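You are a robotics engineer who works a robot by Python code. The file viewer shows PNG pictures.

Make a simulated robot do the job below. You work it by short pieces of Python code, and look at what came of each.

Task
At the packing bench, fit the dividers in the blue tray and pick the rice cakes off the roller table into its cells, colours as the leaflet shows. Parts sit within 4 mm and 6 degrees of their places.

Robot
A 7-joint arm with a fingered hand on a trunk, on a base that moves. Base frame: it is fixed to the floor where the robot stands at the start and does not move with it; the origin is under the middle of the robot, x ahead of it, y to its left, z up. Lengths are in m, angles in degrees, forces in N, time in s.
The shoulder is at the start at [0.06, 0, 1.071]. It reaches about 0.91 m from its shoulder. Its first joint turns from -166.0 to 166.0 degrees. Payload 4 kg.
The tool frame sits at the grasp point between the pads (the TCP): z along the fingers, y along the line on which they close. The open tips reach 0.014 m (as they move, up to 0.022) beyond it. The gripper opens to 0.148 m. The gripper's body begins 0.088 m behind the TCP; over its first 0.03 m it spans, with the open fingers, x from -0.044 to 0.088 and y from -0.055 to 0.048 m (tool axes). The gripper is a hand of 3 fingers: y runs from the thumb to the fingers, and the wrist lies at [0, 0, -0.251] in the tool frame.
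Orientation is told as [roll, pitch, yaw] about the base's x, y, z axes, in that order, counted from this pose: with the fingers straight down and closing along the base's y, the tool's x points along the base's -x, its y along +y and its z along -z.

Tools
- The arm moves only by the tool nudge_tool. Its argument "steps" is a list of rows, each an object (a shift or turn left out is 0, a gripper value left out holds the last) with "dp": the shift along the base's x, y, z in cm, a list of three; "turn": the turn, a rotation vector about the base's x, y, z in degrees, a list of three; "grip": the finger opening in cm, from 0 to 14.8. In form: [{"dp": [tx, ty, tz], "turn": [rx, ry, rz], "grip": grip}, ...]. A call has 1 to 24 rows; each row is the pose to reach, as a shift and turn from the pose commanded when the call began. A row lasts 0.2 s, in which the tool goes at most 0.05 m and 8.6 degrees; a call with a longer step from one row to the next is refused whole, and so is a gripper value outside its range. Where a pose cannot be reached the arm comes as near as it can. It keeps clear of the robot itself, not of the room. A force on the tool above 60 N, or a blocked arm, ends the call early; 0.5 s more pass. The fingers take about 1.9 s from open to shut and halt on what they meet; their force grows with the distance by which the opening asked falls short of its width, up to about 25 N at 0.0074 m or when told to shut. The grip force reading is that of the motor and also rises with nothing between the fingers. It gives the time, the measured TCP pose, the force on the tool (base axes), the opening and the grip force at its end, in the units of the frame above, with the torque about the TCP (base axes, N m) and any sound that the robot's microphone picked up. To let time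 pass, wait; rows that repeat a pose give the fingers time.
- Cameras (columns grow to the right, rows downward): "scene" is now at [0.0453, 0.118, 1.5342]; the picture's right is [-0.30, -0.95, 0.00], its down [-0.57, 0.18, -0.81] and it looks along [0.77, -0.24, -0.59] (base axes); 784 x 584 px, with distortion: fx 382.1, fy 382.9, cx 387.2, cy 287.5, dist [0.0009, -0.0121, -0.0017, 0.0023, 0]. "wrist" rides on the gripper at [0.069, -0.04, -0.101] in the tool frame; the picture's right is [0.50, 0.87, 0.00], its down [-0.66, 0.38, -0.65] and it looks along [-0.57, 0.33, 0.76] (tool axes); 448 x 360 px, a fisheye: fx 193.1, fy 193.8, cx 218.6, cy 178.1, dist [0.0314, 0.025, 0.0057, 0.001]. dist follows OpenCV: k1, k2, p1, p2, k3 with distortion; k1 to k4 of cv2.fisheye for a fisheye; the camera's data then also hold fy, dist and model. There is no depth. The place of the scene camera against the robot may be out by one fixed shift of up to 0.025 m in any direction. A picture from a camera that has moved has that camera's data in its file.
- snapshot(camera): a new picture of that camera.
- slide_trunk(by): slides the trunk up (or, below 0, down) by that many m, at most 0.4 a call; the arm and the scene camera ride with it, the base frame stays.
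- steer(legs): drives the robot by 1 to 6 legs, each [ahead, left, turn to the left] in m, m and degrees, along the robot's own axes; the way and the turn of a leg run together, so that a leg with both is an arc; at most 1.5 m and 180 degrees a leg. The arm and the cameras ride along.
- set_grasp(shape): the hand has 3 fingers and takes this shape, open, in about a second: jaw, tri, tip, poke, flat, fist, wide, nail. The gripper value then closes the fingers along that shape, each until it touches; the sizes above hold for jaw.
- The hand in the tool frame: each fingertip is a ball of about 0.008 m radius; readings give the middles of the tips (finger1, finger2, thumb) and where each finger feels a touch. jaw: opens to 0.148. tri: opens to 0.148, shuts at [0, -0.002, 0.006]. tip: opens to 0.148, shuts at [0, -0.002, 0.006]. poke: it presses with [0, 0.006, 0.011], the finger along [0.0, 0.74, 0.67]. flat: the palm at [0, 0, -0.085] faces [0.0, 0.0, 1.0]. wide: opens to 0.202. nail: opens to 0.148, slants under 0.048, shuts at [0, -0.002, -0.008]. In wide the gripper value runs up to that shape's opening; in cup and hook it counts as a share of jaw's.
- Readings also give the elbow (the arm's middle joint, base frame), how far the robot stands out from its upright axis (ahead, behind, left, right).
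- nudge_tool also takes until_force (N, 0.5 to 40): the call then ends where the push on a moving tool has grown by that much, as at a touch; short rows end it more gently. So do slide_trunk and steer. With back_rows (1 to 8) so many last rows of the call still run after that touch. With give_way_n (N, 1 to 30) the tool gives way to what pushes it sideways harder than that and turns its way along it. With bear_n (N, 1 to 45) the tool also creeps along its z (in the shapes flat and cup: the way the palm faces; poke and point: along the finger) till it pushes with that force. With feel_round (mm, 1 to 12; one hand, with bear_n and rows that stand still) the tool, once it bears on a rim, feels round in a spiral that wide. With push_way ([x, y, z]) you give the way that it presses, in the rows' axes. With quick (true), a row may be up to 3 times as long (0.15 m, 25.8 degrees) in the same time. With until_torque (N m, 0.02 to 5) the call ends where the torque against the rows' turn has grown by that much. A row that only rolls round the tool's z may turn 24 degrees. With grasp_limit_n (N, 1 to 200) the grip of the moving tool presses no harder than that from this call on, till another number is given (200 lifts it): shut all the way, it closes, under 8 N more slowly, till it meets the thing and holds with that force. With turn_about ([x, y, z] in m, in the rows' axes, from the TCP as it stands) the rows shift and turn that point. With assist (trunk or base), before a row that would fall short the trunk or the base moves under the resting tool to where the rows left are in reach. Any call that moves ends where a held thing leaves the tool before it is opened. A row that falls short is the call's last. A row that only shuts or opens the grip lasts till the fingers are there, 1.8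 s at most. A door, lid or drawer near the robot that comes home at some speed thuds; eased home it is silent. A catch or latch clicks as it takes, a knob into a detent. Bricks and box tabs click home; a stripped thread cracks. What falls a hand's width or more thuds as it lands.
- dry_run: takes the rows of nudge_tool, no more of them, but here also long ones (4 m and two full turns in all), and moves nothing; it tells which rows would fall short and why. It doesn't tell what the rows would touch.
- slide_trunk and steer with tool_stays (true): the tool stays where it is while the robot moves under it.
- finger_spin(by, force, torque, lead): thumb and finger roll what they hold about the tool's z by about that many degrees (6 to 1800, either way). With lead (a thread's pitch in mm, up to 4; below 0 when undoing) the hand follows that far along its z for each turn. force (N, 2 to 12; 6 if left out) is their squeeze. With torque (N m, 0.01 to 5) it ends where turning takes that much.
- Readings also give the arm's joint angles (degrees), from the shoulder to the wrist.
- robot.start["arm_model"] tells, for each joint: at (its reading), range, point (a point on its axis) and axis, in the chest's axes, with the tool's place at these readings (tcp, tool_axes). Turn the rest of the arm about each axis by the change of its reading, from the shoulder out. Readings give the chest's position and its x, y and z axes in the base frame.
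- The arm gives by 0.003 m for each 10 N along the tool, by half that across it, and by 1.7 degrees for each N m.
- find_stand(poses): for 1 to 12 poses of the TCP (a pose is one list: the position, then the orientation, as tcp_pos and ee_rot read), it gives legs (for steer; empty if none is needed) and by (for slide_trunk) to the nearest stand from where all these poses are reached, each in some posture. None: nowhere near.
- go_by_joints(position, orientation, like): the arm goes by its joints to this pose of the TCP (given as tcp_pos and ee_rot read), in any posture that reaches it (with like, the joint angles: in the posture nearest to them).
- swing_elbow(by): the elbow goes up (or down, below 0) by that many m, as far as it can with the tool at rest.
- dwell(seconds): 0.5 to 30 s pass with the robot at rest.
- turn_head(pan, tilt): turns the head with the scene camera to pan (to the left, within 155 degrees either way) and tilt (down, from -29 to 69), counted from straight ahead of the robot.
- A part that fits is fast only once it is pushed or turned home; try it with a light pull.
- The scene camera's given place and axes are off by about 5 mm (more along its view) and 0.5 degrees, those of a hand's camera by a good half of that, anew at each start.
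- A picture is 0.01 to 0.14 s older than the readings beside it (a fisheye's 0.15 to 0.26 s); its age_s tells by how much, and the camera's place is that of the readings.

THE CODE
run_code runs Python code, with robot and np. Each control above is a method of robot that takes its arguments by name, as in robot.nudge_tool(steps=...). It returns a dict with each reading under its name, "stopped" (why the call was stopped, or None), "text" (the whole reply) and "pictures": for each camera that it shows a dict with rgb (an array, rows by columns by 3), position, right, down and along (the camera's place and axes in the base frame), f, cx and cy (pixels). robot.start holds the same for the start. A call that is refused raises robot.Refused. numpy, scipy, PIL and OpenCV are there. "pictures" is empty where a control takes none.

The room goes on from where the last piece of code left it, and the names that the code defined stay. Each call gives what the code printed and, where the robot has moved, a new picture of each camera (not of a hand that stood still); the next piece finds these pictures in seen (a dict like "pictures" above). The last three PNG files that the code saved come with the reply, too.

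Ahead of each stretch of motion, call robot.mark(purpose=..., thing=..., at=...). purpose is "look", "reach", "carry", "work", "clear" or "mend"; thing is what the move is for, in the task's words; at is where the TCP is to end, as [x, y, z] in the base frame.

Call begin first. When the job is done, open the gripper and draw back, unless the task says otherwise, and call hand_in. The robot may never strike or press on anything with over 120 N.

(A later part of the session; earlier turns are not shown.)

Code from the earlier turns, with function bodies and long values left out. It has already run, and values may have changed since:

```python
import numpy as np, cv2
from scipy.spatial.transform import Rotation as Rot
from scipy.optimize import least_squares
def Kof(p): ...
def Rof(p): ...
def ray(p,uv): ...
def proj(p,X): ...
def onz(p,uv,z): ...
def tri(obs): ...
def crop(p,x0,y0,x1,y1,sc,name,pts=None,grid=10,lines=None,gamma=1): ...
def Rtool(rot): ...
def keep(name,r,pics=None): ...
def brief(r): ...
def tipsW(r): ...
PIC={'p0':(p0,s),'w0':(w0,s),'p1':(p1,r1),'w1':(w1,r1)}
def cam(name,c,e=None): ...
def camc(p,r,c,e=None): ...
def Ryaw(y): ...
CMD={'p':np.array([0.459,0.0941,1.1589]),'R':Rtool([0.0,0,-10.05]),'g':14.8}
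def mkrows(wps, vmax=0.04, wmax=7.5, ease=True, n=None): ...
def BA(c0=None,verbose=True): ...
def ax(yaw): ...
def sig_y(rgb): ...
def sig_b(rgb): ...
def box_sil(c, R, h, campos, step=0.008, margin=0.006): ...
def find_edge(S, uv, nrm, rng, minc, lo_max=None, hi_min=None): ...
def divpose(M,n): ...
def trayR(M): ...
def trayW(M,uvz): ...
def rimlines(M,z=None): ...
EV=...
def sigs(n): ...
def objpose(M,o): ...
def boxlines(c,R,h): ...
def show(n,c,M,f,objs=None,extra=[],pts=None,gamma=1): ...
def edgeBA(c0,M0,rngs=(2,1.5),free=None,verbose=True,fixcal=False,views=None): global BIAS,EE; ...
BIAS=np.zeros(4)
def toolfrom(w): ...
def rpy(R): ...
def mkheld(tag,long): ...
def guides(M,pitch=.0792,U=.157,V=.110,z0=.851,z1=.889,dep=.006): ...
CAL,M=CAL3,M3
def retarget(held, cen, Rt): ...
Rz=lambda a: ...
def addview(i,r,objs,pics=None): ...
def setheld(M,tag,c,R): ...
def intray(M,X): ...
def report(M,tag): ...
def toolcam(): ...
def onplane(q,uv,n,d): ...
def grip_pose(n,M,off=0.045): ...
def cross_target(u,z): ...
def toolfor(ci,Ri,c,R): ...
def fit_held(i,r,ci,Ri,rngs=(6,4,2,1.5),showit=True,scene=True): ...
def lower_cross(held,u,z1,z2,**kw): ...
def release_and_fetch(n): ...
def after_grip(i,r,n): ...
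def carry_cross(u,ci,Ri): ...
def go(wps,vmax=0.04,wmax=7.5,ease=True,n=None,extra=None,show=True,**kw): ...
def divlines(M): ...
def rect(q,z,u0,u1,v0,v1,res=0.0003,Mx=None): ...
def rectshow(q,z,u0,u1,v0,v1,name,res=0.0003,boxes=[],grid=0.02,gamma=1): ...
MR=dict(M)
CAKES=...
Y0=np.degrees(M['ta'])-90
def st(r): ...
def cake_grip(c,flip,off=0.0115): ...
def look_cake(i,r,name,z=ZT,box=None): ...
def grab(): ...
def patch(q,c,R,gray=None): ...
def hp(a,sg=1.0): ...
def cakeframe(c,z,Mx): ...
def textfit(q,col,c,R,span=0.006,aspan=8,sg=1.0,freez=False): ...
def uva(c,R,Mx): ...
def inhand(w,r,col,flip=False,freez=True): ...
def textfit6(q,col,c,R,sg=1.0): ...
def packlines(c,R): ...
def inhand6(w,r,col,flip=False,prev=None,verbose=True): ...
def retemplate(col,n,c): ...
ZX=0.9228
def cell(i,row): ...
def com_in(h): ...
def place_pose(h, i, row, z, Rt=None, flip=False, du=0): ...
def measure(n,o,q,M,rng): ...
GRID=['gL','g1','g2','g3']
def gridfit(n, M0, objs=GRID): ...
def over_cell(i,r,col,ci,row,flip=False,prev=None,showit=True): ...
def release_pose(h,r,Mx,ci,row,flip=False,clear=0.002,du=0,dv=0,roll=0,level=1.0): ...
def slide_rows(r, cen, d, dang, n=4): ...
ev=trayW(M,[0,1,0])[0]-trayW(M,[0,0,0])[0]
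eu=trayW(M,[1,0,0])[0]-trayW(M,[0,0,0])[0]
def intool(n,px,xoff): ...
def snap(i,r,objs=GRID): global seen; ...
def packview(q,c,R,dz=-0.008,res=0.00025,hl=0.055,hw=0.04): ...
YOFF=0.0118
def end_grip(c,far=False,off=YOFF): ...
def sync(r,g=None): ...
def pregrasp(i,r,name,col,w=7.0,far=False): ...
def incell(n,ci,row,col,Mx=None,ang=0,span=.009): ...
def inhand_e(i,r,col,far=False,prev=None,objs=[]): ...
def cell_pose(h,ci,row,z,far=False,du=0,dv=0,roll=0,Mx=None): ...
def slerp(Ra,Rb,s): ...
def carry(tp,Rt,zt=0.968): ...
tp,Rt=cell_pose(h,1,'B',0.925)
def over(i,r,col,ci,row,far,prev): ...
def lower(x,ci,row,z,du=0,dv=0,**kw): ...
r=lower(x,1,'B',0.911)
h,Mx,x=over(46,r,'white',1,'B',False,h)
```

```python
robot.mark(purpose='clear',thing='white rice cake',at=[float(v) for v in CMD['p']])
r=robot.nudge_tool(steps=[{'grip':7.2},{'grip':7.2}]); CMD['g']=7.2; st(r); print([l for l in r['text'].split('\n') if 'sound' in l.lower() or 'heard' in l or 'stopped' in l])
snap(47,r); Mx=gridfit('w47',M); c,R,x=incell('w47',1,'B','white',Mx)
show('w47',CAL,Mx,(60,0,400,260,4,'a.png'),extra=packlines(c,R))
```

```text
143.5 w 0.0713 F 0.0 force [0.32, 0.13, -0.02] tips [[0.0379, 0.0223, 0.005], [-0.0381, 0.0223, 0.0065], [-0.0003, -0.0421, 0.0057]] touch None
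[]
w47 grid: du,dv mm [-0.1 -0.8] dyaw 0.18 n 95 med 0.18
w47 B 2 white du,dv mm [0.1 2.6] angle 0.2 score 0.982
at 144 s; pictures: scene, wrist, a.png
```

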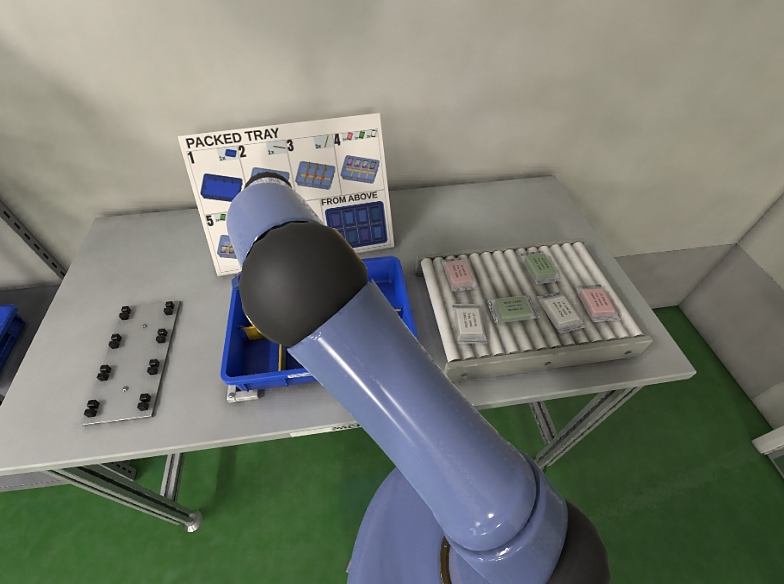

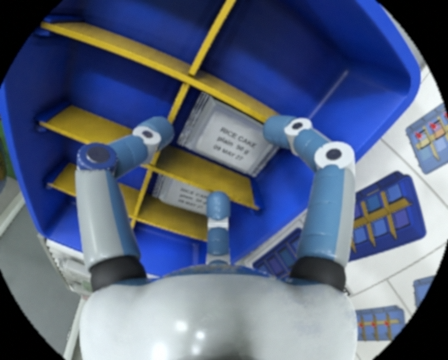

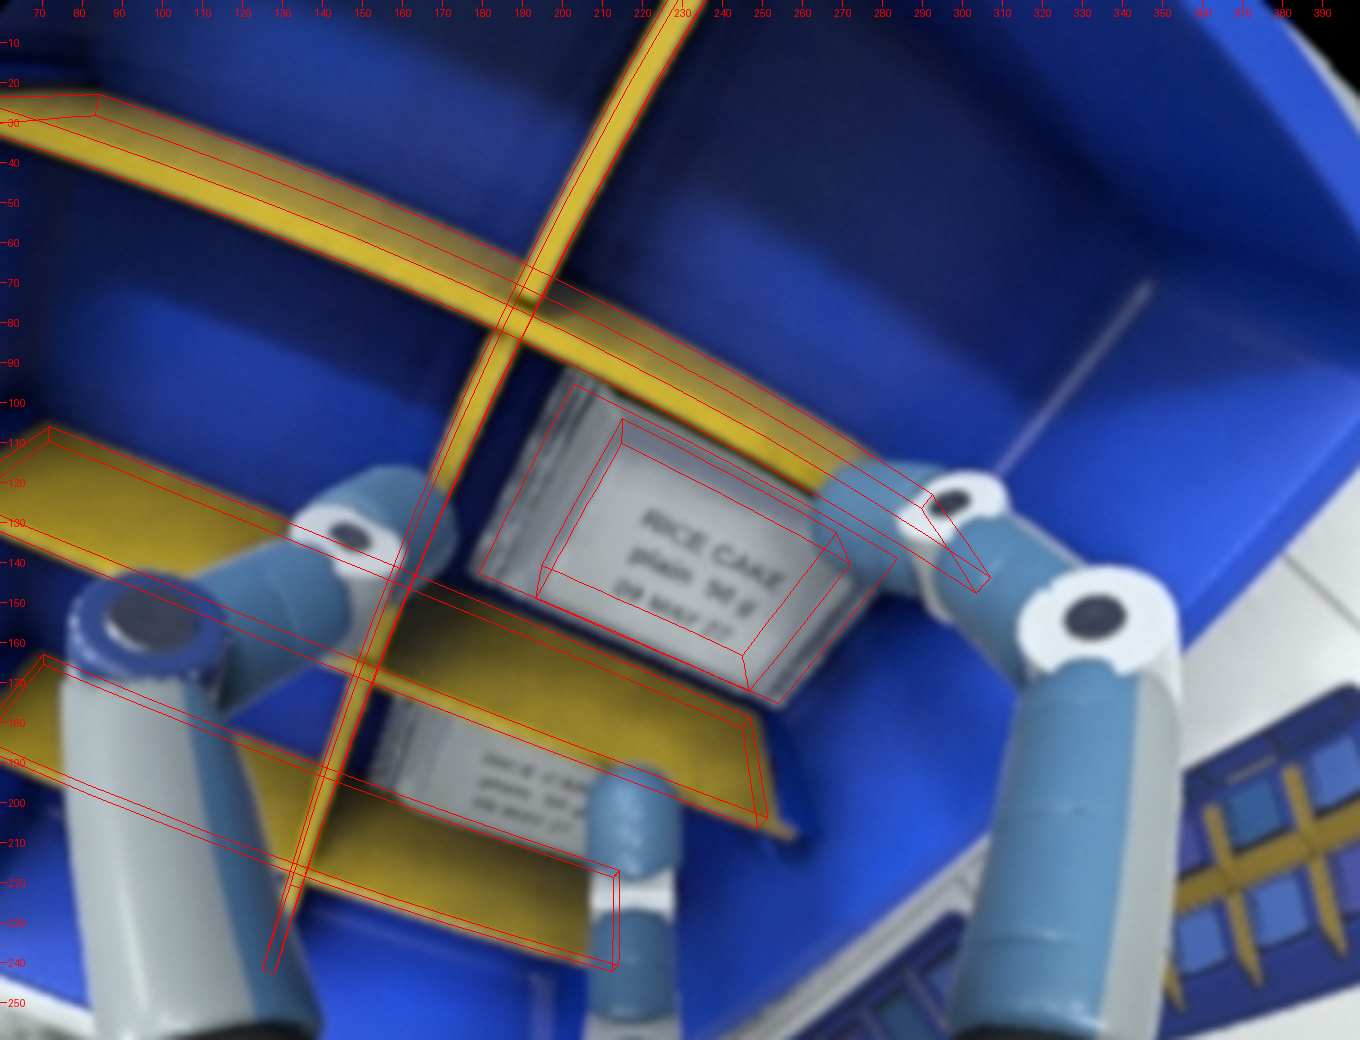

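```python
def gridfit6(n,objs=GRID,verbose=True):
    e=np.zeros(6)
    for rng in(4,2,1.5):
        q=cam(n,CAL,e)
        ms={o:[np.array(x) for x in zip(*m)] for o in objs if (m:=measure(n,o,q,M,rng))}
        def res(v):
            q=cam(n,CAL,v); out=[]
            for o,(V,UV,NR) in ms.items():
                cc,R,h=objpose(M,o); out.append(((proj(q,cc+(V*h)@R.T)-UV)*NR).sum(1)+BIAS[(n[0]=='w')*2+(o=='tray')])
            return np.concatenate(out+[v/SIG*0.6])
        o=least_squares(res,e,loss='cauchy',f_scale=.5,x_scale=SIG); e=o.x
    if verbose: print(n,'cam fix',np.round(e*1000,1),'n',len(o.fun),'med',round(float(np.median(np.abs(o.fun))),2))
    return e
```

```text
at 144 s; pictures: none, as the robot has not moved
```

```python
SIG=np.array([.003,.003,.003,.005,.005,.005])
def incell6(n,ci,row,col,ang=0,span=.009,z=0.8675,e=None):
    e=gridfit6(n) if e is None else e; EE[n]=e; q=cam(n,CAL,e)
    c,R,sc=textfit(q,col,*cakeframe((*cell(ci,row),ang),z,M),span=span); x=uva(c,R,M)
    c2,R2,sc2=textfit(q,col,c,R,span=0,aspan=0,freez=True); x2=uva(c2,R2,M)
    print(n,row,ci+1,col,'du,dv mm',np.round((x[:2]-cell(ci,row))*1000,1),'angle',round((x[2]+90)%180-90,1),'score',round(sc,3),'| free z',round(x2[3],4),np.round((x2[:2]-cell(ci,row))*1000,1)); return c,R,x
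c,R,x=incell6('w47',1,'B','white')
_=incell6('w47',2,'B','white')
_=incell6('w37',2,'B','white'); _=incell6('p37',2,'B','white'); _=incell6('p43',2,'B','white')
```

```text
w47 cam fix [ 0.7 -1.3  0.8 -8.5 -2.6 -7.1] n 102 med 0.14
w47 B 2 white du,dv mm [0.5 2.5] angle 0.1 score 0.983 | free z 0.868 [0.8 2.3]
w47 cam fix [ 0.7 -1.3  0.8 -8.5 -2.6 -7.1] n 102 med 0.14
w47 B 3 white du,dv mm [ 0.3 -1.3] angle 3.3 score 0.848 | free z 0.867 [-0.2 -1.1]
w37 cam fix [-0.1 -0.7 -2.6  6.9  0.8 -5.9] n 100 med 0.12
w37 B 3 white du,dv mm [-6.7 -6.5] angle 4.3 score 0.983 | free z 0.8662 [-6.4 -5.9]
p37 cam fix [ 0.9  1.2 -2.3 -1.  -1.2 -1.3] n 129 med 0.09
p37 B 3 white du,dv mm [-6.9 -6. ] angle 4.2 score 0.914 | free z 0.8584 [-6.6  1. ]
p43 cam fix [ 1.5  2.9 -2.4 -1.1 -3.7 -0.8] n 164 med 0.15
p43 B 3 white du,dv mm [ 2.  -0.6] angle 3.2 score 0.924 | free z 0.8625 [2.2 3.3]
at 144 s; pictures: none, as the robot has not moved
```

```python
def reach(name,col,far=False,g=7.2,zt=0.968,vmax=0.045,wmax=8.2):
    tg,yaw=end_grip(CAKES[name],far); p=CMD['p'].copy(); R0=CMD['R'].copy(); R1=Ryaw(yaw)
    y0=rpy(R0)[2]; d=tg-p; L=np.linalg.norm(d[:2]); a=0.03/L
    f=lambda s,z:[p[0]+s*d[0],p[1]+s*d[1],z]
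    tilt=R0@Ryaw(y0).T
    Rs=lambda s:slerp(tilt,np.eye(3),min(1,s*2))@Ryaw(y0+s*(yaw-y0))
    wps=[(f(0,0.945),R0,CMD['g']),(f(a,zt),Rs(a)),(f(.5,zt),Rs(.5),g),(f(1-a,zt),Rs(1-a*.7),g),(f(1,0.952),R1,g)]
    robot.mark(purpose='reach',thing=col+' rice cake',at=[float(tg[0]),float(tg[1]),0.925])
    return go(wps,vmax,wmax,extra=[{}])
r=reach('pinkB','pink')
c3,tg,yaw=pregrasp(48,r,'pinkB','pink',7.2)
EV['p48']=GRID; e=gridfit6('p48'); _=incell6('p48',1,'B','white',e=e); _=incell6('p48',2,'B','white',e=e)
```

```text
{'time_s': 145.9, 'tcp_pos': [0.6621, -0.2169, 0.9504], 'ee_rot': [0.5, 0.4, -99.0], 'force': [-0.4, 0.5, -0.4], 'torque': [0.02, 0.0, 0.02], 'width': 0.0718, 'grip_force': 0.1, 'fingertips': [[0.0379, 0.0223, 0.005], [-0.0381, 0.0223, 0.0065], [0.0004, -0.0442, 0.006]], 'joint angles': [-19.1, 33.6, -38.3, 95.3, 24.0, 59.1, -28.4], 'stopped': None}
[]
cmd [ 0.6618 -0.2163  0.952 ] err mm [ 0.3 -0.6 -1.6]
cake [-0.2939  0.0521  0.9464  0.9228] score 0.976 in tool [-0.0062  0.0093  0.0282]
p48 cam fix [ 1.2  1.9 -2.3 -1.1 -2.6 -0.8] n 141 med 0.14
p48 B 2 white du,dv mm [1.5 2.8] angle 0.0 score 0.93 | free z 0.8613 [2.5 7.7]
p48 B 3 white du,dv mm [ 2.1 -0.6] angle 3.3 score 0.924 | free z 0.863 [2.2 3. ]
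at 146 s; pictures: scene, wrist, a.png
```

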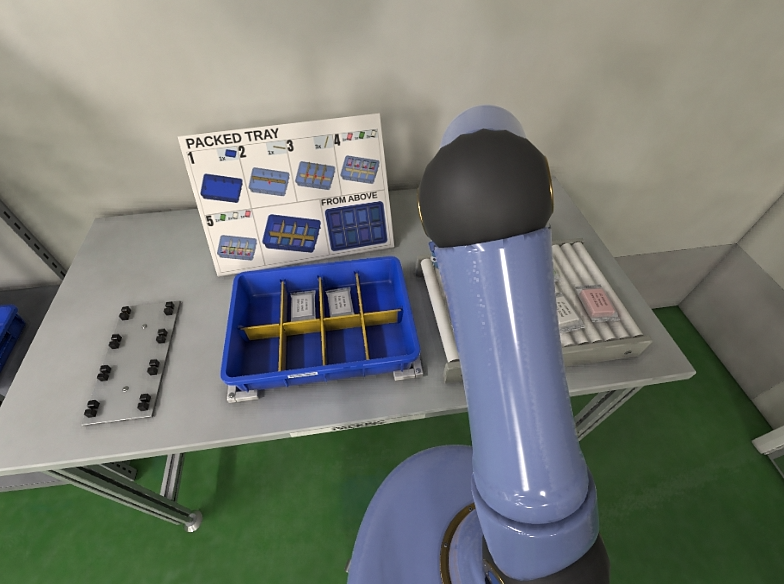

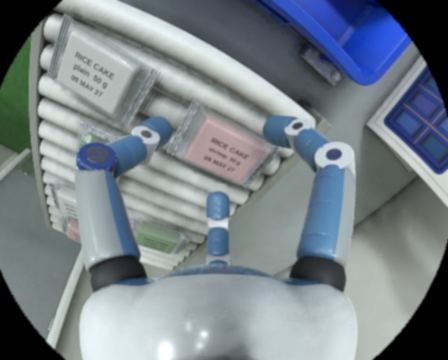

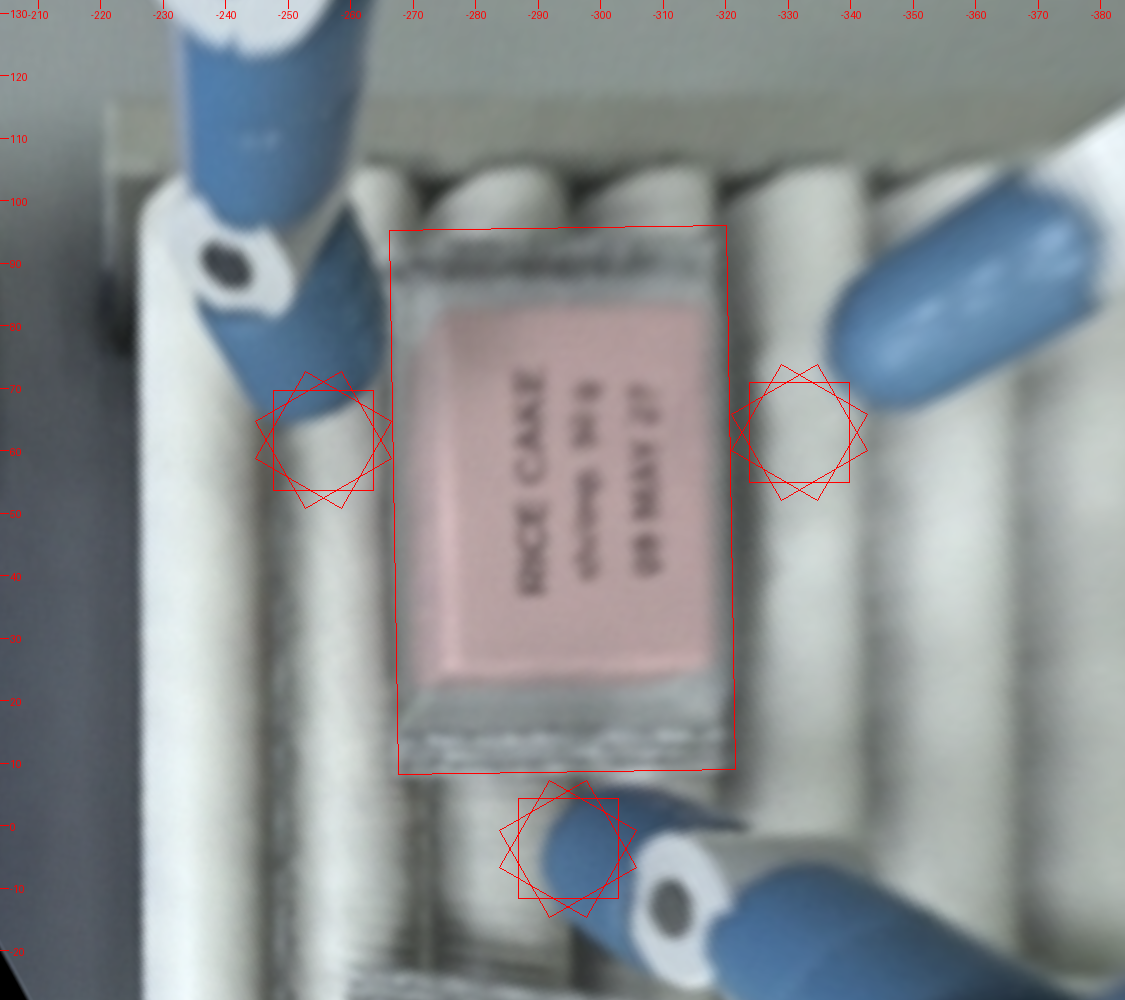

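```python
print(PIC['w48'][0]['age_s'])
old=PIC['w48'][0]
c3,tg,yaw=pregrasp(49,r,'pinkB','pink',7.2)
print(PIC['w49'][0]['age_s'], np.abs(PIC['w49'][0]['rgb'].astype(float)-old['rgb']).mean(), PIC['w49'][0]['position']-old['position'])
for n in('p42','p45','p47'):
    c,R,sc=textfit(cam(n,CAL),'pink',*cakeframe(CAKES['pinkB'],ZX,MR),span=.0075,aspan=4); print(n,uva(c,R,MR).round(4),sc)
```

```text
0.196
cake [-0.2939  0.0521  0.9425  0.9228] score 0.977 in tool [-0.0062  0.0093  0.0282]
0.196 9.780818039021163 [0. 0. 0.]
p42 [-0.2895  0.0563  0.6925  0.9228] 0.9229564666748047
p45 [-0.2894  0.0561  0.8403  0.9228] 0.9121695756912231
p47 [-0.2894  0.0563  0.7063  0.9228] 0.9309017658233643
at 146 s; pictures: a.png
```

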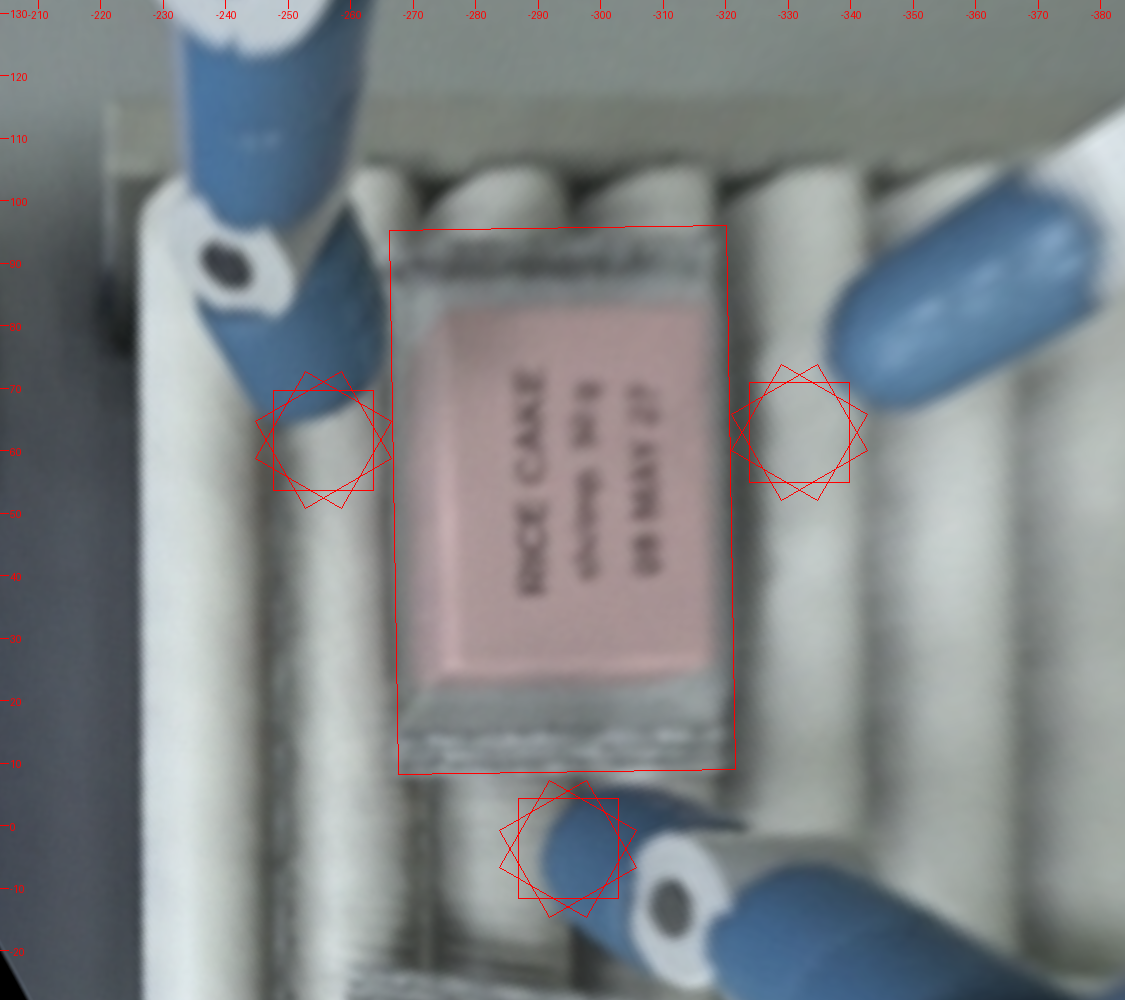

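```python
r=robot.dwell(seconds=0.5); print(r['tcp_pos'],r['ee_rot'])
c3,tg,yaw=pregrasp(50,r,'pinkB','pink',7.2)
for n in('w49','w50'):
    q=cam(n,CAL); c,R,sc=textfit(q,'pink',*cakeframe(c3,ZX,MR),span=.0045,aspan=0,freez=True); t,Rt=toolfrom(PIC[n][0]); print(n,uva(c,R,MR).round(4),(Rt.T@(c-t)).round(4),t,rpy(Rt))
```

```text
[0.662, -0.2167, 0.9504] [0.5, 0.1, -99.1]
cake [-0.2891  0.0544  0.9848  0.9228] score 0.985 in tool [-0.0017  0.0112  0.0283]
w49 [-0.2955  0.0533  0.9774  0.9199] [-0.0078  0.0104  0.0311] [ 0.6624 -0.2157  0.9509] [  0.5238   0.2267 -98.8944]
w50 [-0.2886  0.054   0.9575  0.9237] [-0.0012  0.0109  0.0274] [ 0.6628 -0.2154  0.9509] [  0.5644   0.0425 -99.0125]
at 146 s; pictures: scene, wrist, a.png
```

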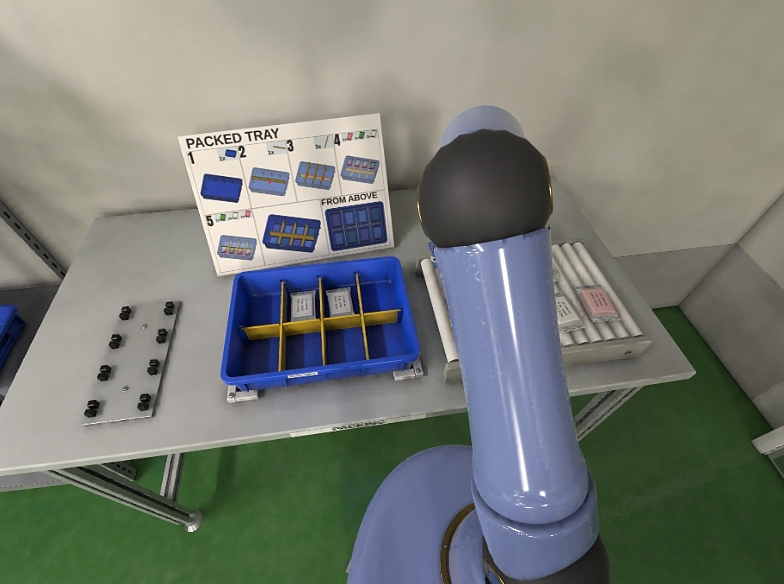

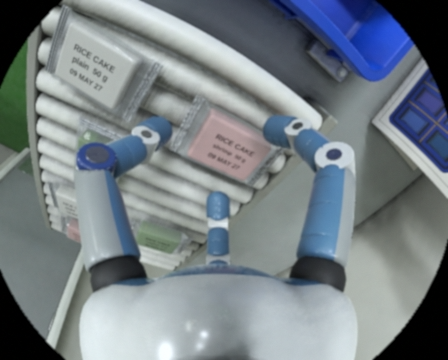

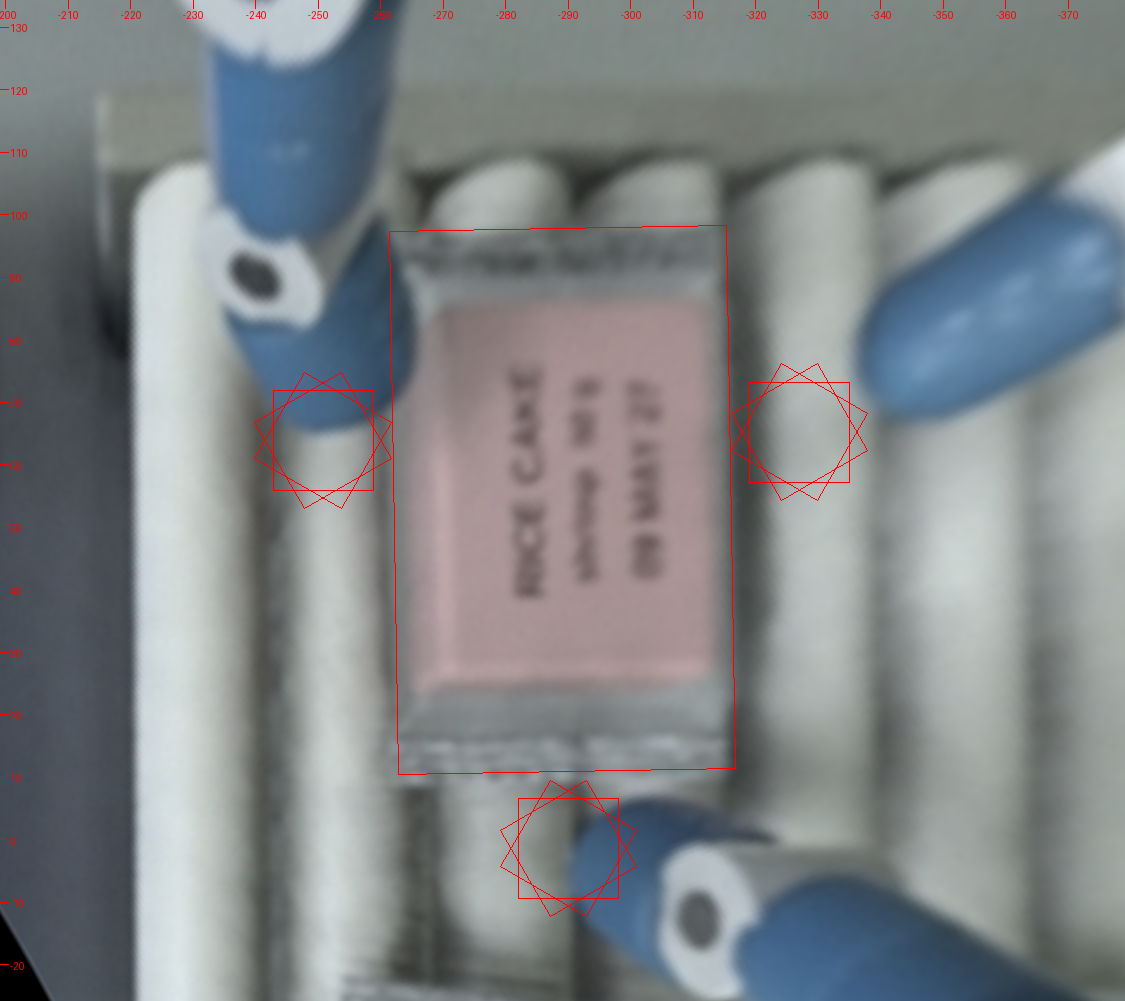

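```python
def packvia(n,hh,e=None):
    # where a pack held as hh hangs, in the tray frame, with the camera fitted to the dividers
    e=gridfit6(n) if e is None else e
    t,Rt=toolfrom(PIC[n][0]); q0=cam(n,CAL); q=cam(n,CAL,e)
    c=t+Rt@hh[0]; R=Rt@hh[1]; Q=Rof(q).T@Rof(q0); c=q['position']+Q@(c-q0['position']); R=Q@R
    return c,R,uva(c-R[:,2]*.008,R,M)
c_,R_,x_=packvia('w47',h); print('B2 pack at release',np.round((x_[:2]-cell(1,'B'))*1000,1),x_[2:])
def pick(c3,far=False,z=0.9265,off=YOFF,g=5.0):
    tg,yaw=end_grip(c3,far,off)
    r=go([([tg[0],tg[1],0.943],yaw),([tg[0],tg[1],z],yaw)],vmax=0.005,ease=False,until_force=4); st(r)
    if r['stopped'] and r['tcp_pos'][2]>0.928: print('STOPPED HIGH'); return r
    r=robot.nudge_tool(steps=[{'grip':g}],grasp_limit_n=6); CMD['g']=g; st(r); return r
r=pick(c3)
h=inhand_e(51,r,'pink')
```

```text
w47 cam fix [ 0.7 -1.3  0.8 -8.5 -2.6 -7.1] n 102 med 0.14
B2 pack at release [0.3 0.6] [-0.1008  0.9023]
{'time_s': 148.0, 'tcp_pos': [0.6635, -0.215, 0.925], 'ee_rot': [0.4, 0.1, -99.5], 'force': [0.0, 0.1, 1.4], 'torque': [-0.06, -0.01, -0.05], 'width': 0.072, 'grip_force': 0.1, 'fingertips': [[0.0379, 0.0223, 0.005], [-0.0381, 0.0223, 0.0065], [0.0004, -0.0442, 0.006]], 'touch': [None, [-0.04, 0.019, 0.0145], None], 'joint angles': [-18.3, 35.9, -37.0, 96.5, 25.4, 55.8, -28.8], 'stopped': None}
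[]
cmd [ 0.6623 -0.217   0.9265] err mm [ 1.2  2.  -1.5]
148.0 w 0.072 F 0.1 force [0.0, 0.1, 1.4] tips [[0.0379, 0.0223, 0.005], [-0.0381, 0.0223, 0.0065], [0.0004, -0.0442, 0.006]] touch [None, [-0.04, 0.019, 0.0145], None]
148.8 w 0.0606 F 5.9 force [-0.13, 0.1, 0.4] tips [[0.033, 0.0195, 0.0052], [-0.0325, 0.0189, 0.006], [-0.0007, -0.038, 0.006]] touch [[0.0275, 0.0199, 0.0051], [-0.0278, 0.0172, 0.0062], [0.0003, -0.0321, 0.0071]]
in hand [-0.0013  0.0117  0.0012] [ 0.67 -0.12  0.16] 0.987
at 149 s; pictures: scene, wrist
```

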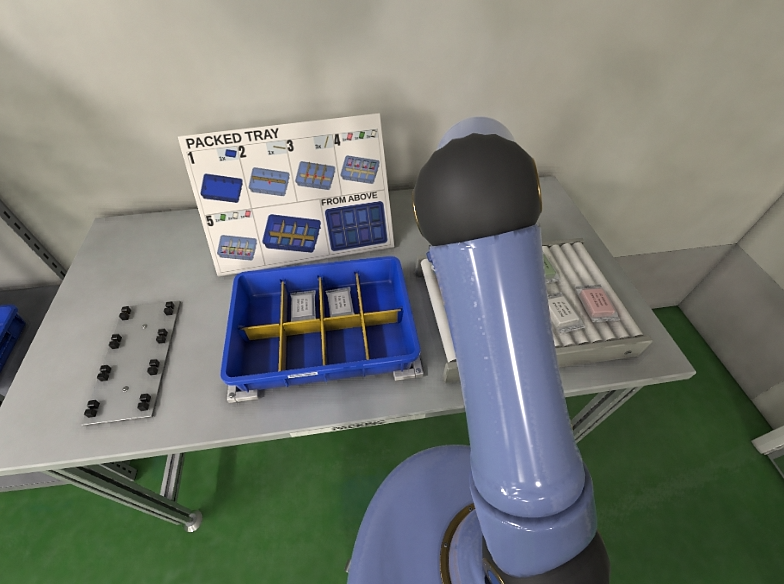

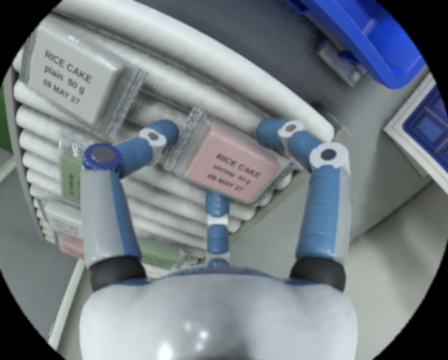

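```python
rectshow(cam('w47',CAL,EE['w47']),0.9147,0.19,0.07,-0.05,0.14,'a.png',res=0.00015,grid=0.005)
rectshow(cam('p48',CAL,EE['p48']),0.9147,0.19,-0.19,-0.14,0.14,'b.png',res=0.0003,grid=0.01)
rectshow(cam('w37',CAL,EE['w37']),0.9147,-0.07,-0.19,-0.05,0.14,'c.png',res=0.00015,grid=0.005)
```

```text
at 149 s; pictures: a.png, b.png, c.png
```

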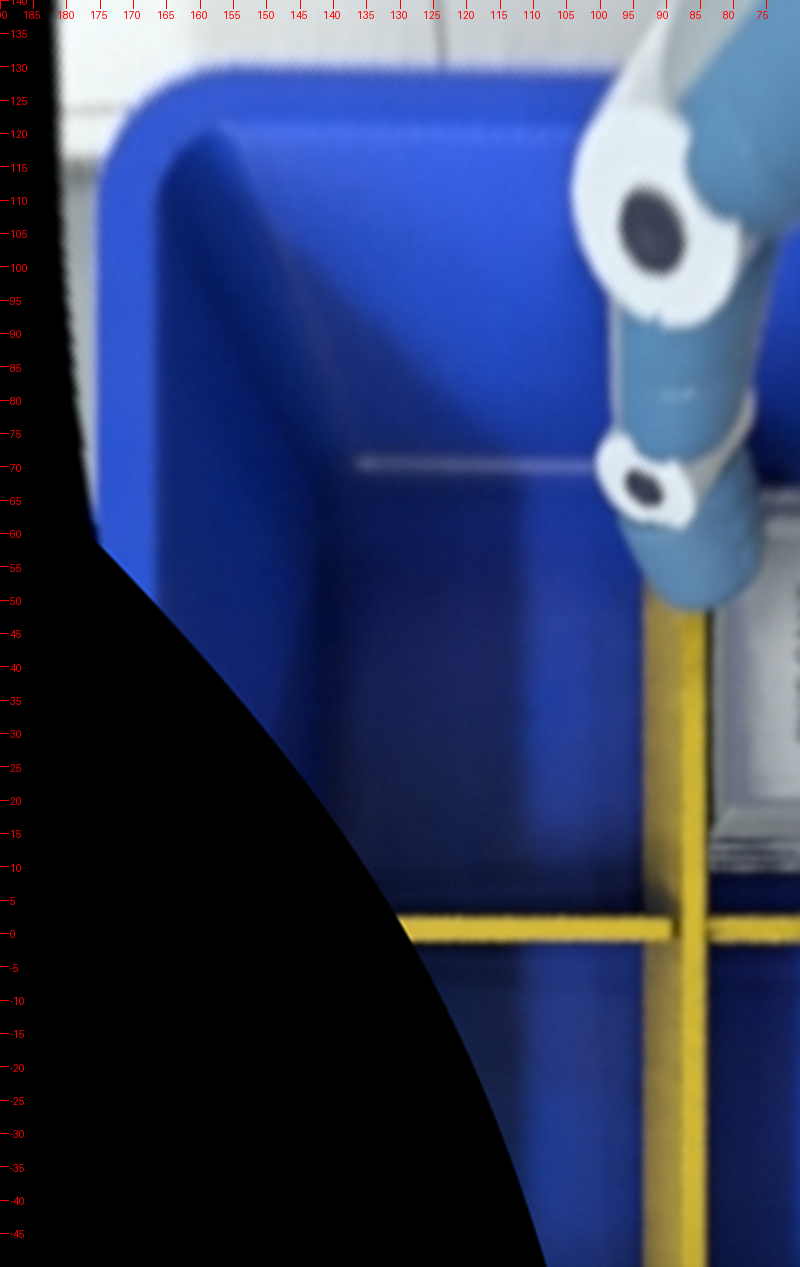

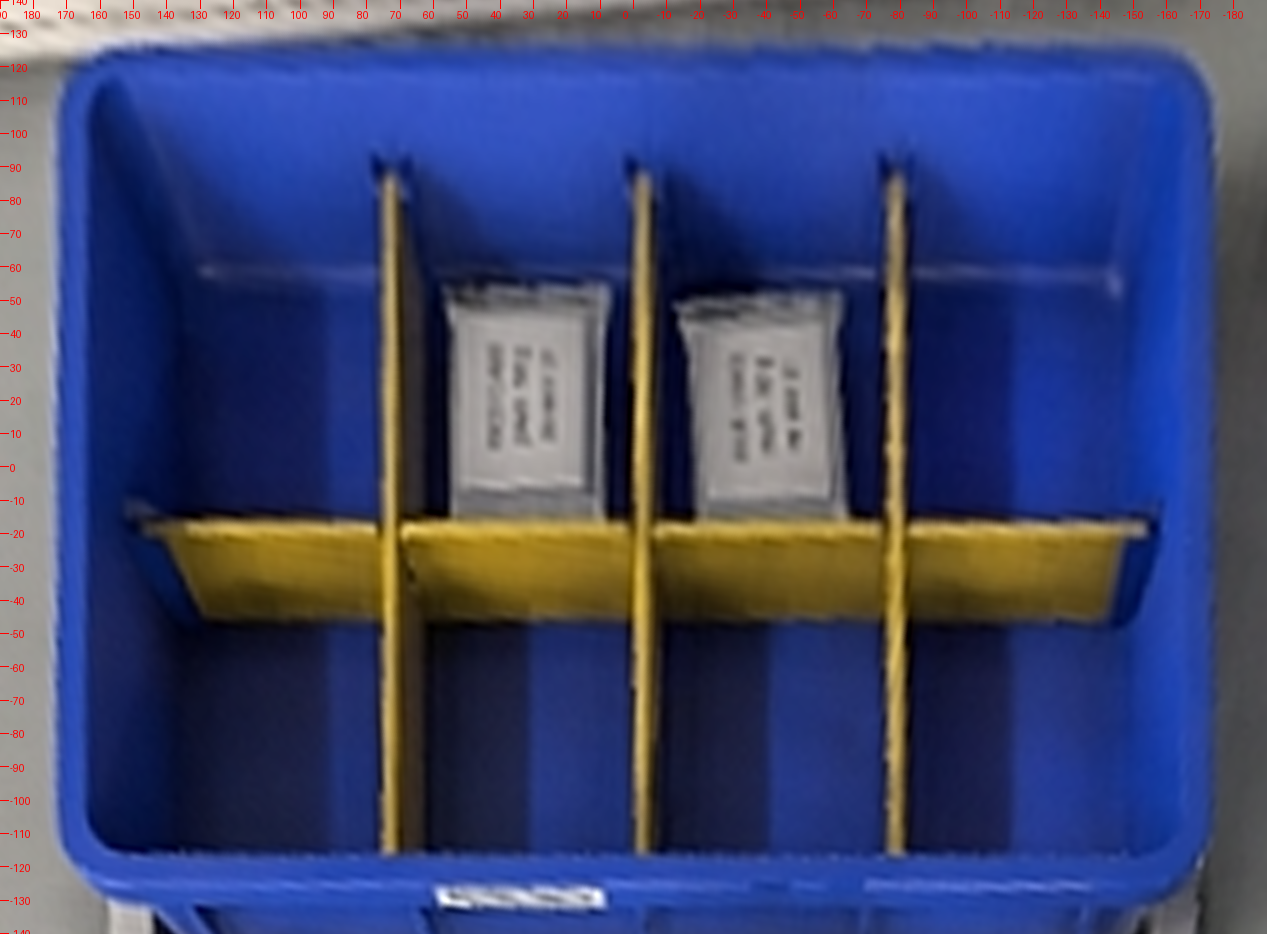

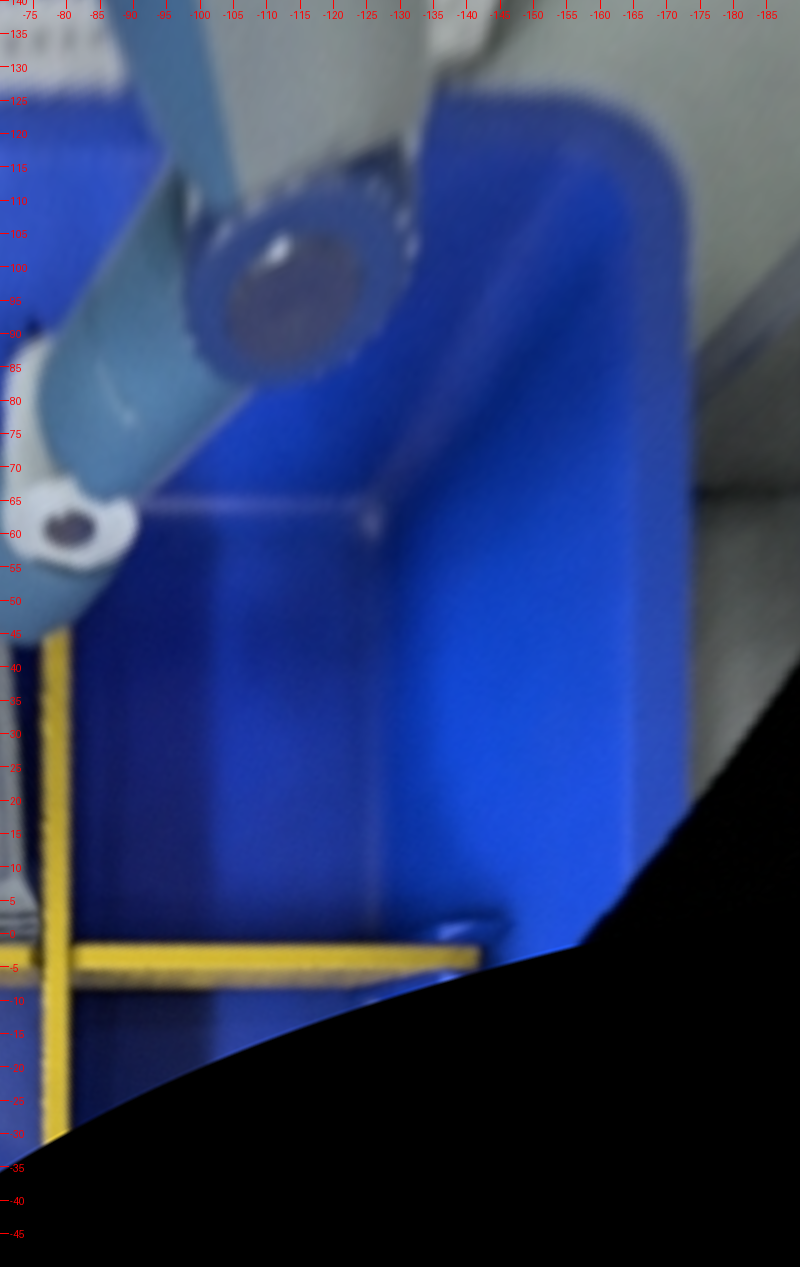

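```python
tp,Rt=cell_pose(h,0,'B',0.938,dv=-.0015,du=-.0005)
robot.mark(purpose='carry',thing='pink rice cake',at=[float(tp[0]),float(tp[1]),0.924])
r=go(carry(tp,Rt),0.032,6,extra=[{},{}]); st(r)
def over(i,r,col,ci,row,far,prev):
    h=inhand_e(i,r,col,far,prev,GRID); e=gridfit6('w%s'%i); EE['w%s'%i]=e
    c,R,x=packvia('w%s'%i,h,e); print('pack off its cell: du,dv mm',np.round((x[:2]-cell(ci,row))*1000,1),'angle',round((x[2]+90)%180-90,2),'z',round(x[3],4),'tilt',np.round(np.degrees([R[:,2]@eu,R[:,2]@ev]),1))
    show('w%s'%i,CAL,M,(60,0,400,260,4,'a.png'),extra=packlines(c,R))
    return h,M,x
h,Mx,x=over(52,r,'pink',0,'B',False,h)
```

```text
{'time_s': 152.6, 'tcp_pos': [0.7351, 0.1878, 0.9368], 'ee_rot': [0.3, 0.1, -100.1], 'force': [1.0, 0.1, 0.6], 'torque': [0.01, 0.01, 0.01], 'width': 0.0594, 'grip_force': 6.0, 'fingertips': [[0.033, 0.0195, 0.0052], [-0.0325, 0.0189, 0.006], [-0.0003, -0.0376, 0.0063]], 'touch': [[0.0272, 0.0188, 0.0051], [-0.0265, 0.019, 0.0059], [0.0003, -0.0302, 0.0062]], 'joint angles': [-51.6, 50.3, -31.3, 65.2, 25.0, 70.5, 21.3], 'stopped': None}
[]
cmd [0.7349 0.1858 0.938 ] err mm [ 0.2  2.  -1.2]
152.6 w 0.0594 F 6.0 force [0.14, 0.37, -1.19] tips [[0.033, 0.0195, 0.0052], [-0.0325, 0.0189, 0.006], [-0.0003, -0.0376, 0.0063]] touch [[0.0272, 0.0188, 0.0051], [-0.0265, 0.019, 0.0059], [0.0003, -0.0302, 0.0062]]
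in hand [-0.0011  0.0135  0.0012] [ 1.12 -0.12  0.1 ] 0.987
w52 cam fix [ 0.3 -1.8 -4.7 10.   5.7 -3.2] n 89 med 0.2
pack off its cell: du,dv mm [-3.1  2.5] angle -0.26 z 0.9243 tilt [0.6 0.6]
at 153 s; pictures: scene, wrist, a.png
```

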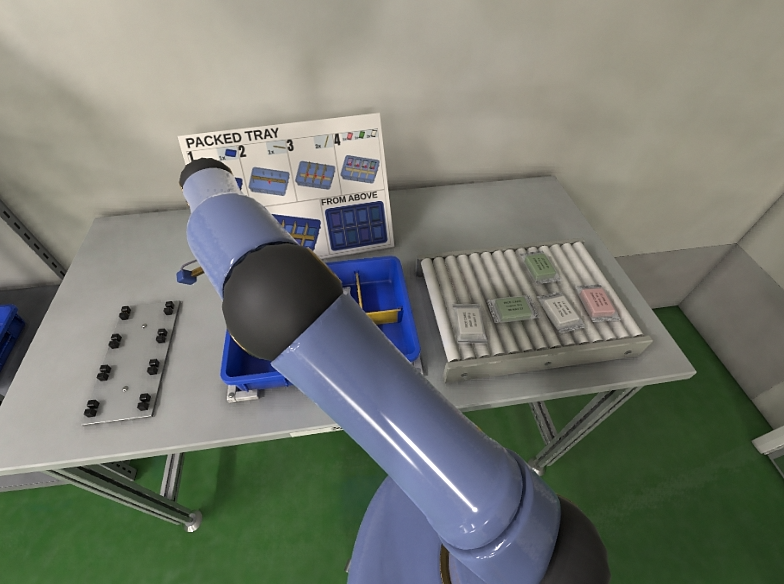

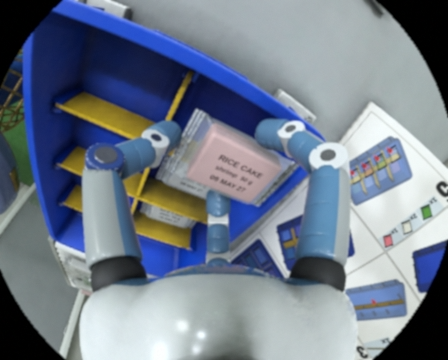

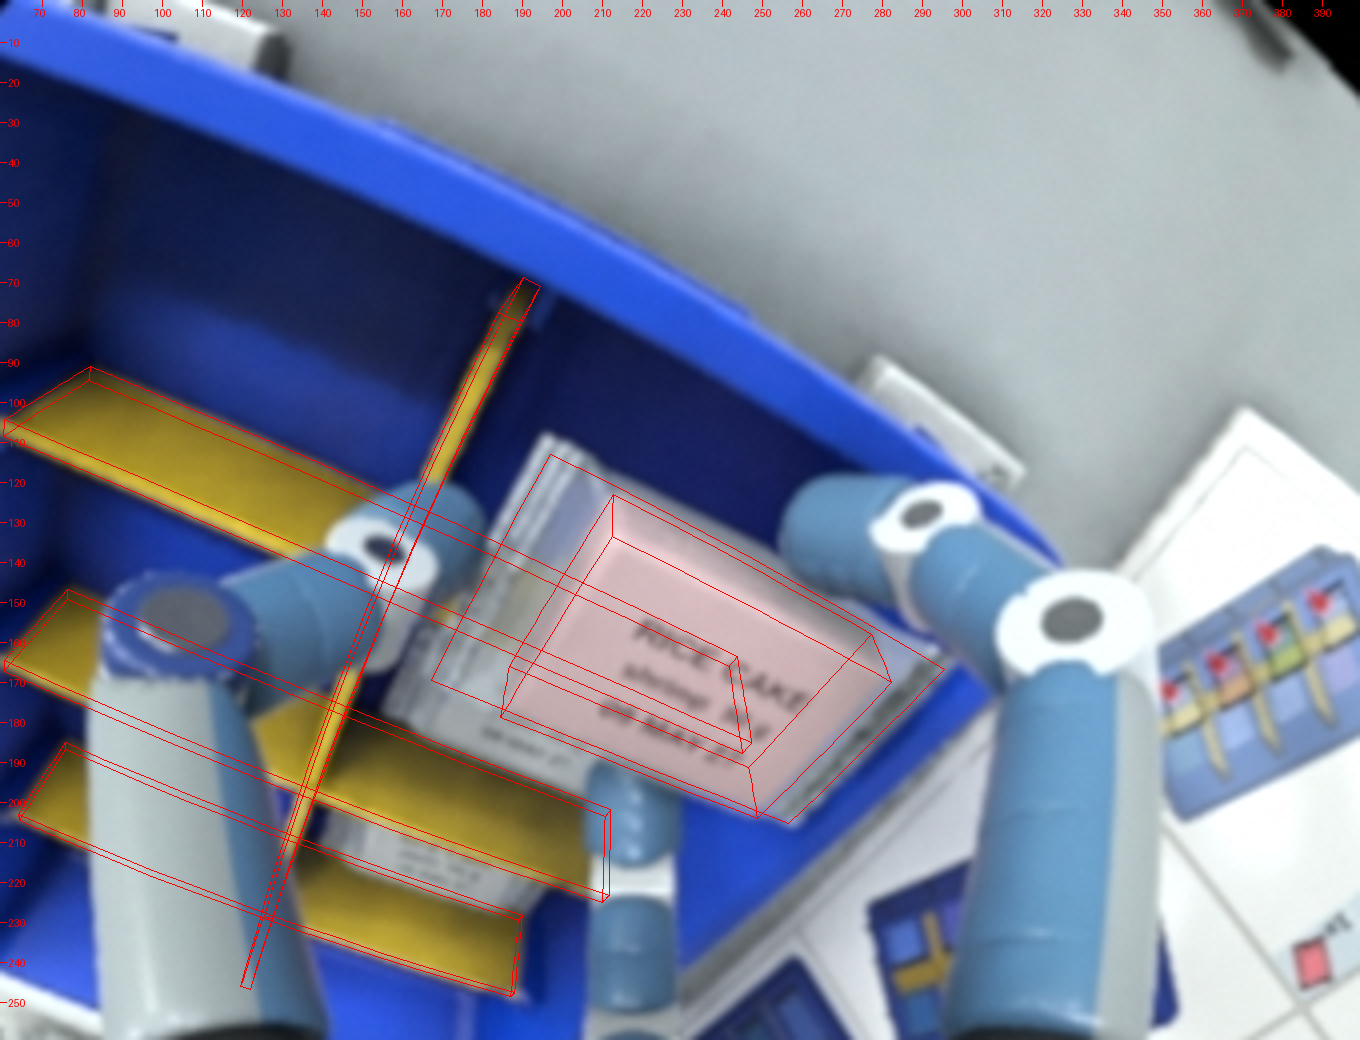

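```python
print(GRID,BIAS)
Mx3=gridfit('w52',M); print(np.round((uva(h[2]-h[3][:,2]*.008,h[3],Mx3)[:2]-cell(0,'B'))*1000,1))
for objs in(GRID,GRID+['tray']):
    e=gridfit6('w52',objs); c,R,x_=packvia('w52',h,e); print(np.round((x_[:2]-cell(0,'B'))*1000,1),x_[2:])
```

```text
['gL', 'g1', 'g2', 'g3'] [ 0.1112  0.107  -0.1193 -0.063 ]
w52 grid: du,dv mm [ 0.1 -0.2] dyaw 0.29 n 82 med 0.19
[-0.2  2.8]
w52 cam fix [ 0.3 -1.8 -4.7 10.   5.7 -3.2] n 89 med 0.2
[-3.1  2.5] [-0.2634  0.9243]
w52 cam fix [ 1.3 -0.9 -0.9  0.2  5.9 -3.5] n 130 med 0.18
[-1.   2.7] [-0.2772  0.9272]
at 153 s; pictures: none, as the robot has not moved
```

```python
GT=GRID+['tray']
def over(i,r,col,ci,row,far,prev):
    h=inhand_e(i,r,col,far,prev,GT); e=gridfit6('w%s'%i,GT); EE['w%s'%i]=e
    c,R,x=packvia('w%s'%i,h,e); print('pack off its cell: du,dv mm',np.round((x[:2]-cell(ci,row))*1000,1),'angle',round((x[2]+90)%180-90,2),'z',round(x[3],4),'tilt',np.round(np.degrees([R[:,2]@eu,R[:,2]@ev]),1))
    Mx3=gridfit('w%s'%i,M); print('  camera held fixed:',np.round((uva(h[2]-h[3][:,2]*.008,h[3],Mx3)[:2]-cell(ci,row))*1000,1))
    show('w%s'%i,CAL,M,(60,0,400,260,4,'a.png'),extra=packlines(c,R))
    return h,M,x
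def lower(x,ci,row,z,du=0,dv=0,extra=[{},{}],**kw):
    d=cell(ci,row)+[du,dv]-x[:2]; da=-((x[2]+90)%180-90)
    com=trayW(M,[x[0],x[1],0])[0]; t,_=toolfrom(seen['wrist']); Q=Rz(np.radians(da))
    p=CMD['p']+eu*d[0]+ev*d[1]+(Q-np.eye(3))@(t-com); p[2]=z
    return go([(p,Q@CMD['R'])],vmax=0.005,ease=False,extra=extra,**kw)
r=lower(x_,0,'B',0.925,du=-.0007,dv=-.0015,until_force=3); st(r)
h,Mx,x=over(53,r,'pink',0,'B',False,h)
```

```text
{'time_s': 154.0, 'tcp_pos': [0.732, 0.1871, 0.9237], 'ee_rot': [0.3, 0.1, -100.1], 'force': [-0.3, -1.4, 0.9], 'torque': [0.01, 0.0, 0.0], 'width': 0.0594, 'grip_force': 6.0, 'fingertips': [[0.033, 0.0195, 0.0052], [-0.0325, 0.0189, 0.006], [0.0003, -0.0363, 0.0065]], 'touch': [[0.0296, 0.0196, 0.0048], [-0.0271, 0.0192, 0.0061], [-0.0006, -0.03, 0.0059]], 'joint angles': [-53.1, 50.9, -33.0, 67.5, 26.9, 68.5, 20.2], 'stopped': None}
[]
cmd [0.7308 0.1868 0.925 ] err mm [ 1.2  0.3 -1.3]
154.0 w 0.0594 F 6.0 force [0.21, -0.18, -0.54] tips [[0.033, 0.0195, 0.0052], [-0.0325, 0.0189, 0.006], [0.0003, -0.0363, 0.0065]] touch [[0.0296, 0.0196, 0.0048], [-0.0271, 0.0192, 0.0061], [-0.0006, -0.03, 0.0059]]
in hand [-0.0012  0.0136  0.0013] [ 1.04 -0.24  0.16] 0.986
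w53 cam fix [ 0.9 -1.6  0.3 -0.2  3.  -2.2] n 108 med 0.15
pack off its cell: du,dv mm [-0.9 -1.2] angle -0.34 z 0.9139 tilt [0.1 0.8]
w53 grid: du,dv mm [ 1.9 -0.3] dyaw 0.31 n 65 med 0.16
  camera held fixed: [-1.5 -1.1]
at 154 s; pictures: scene, wrist, a.png
```

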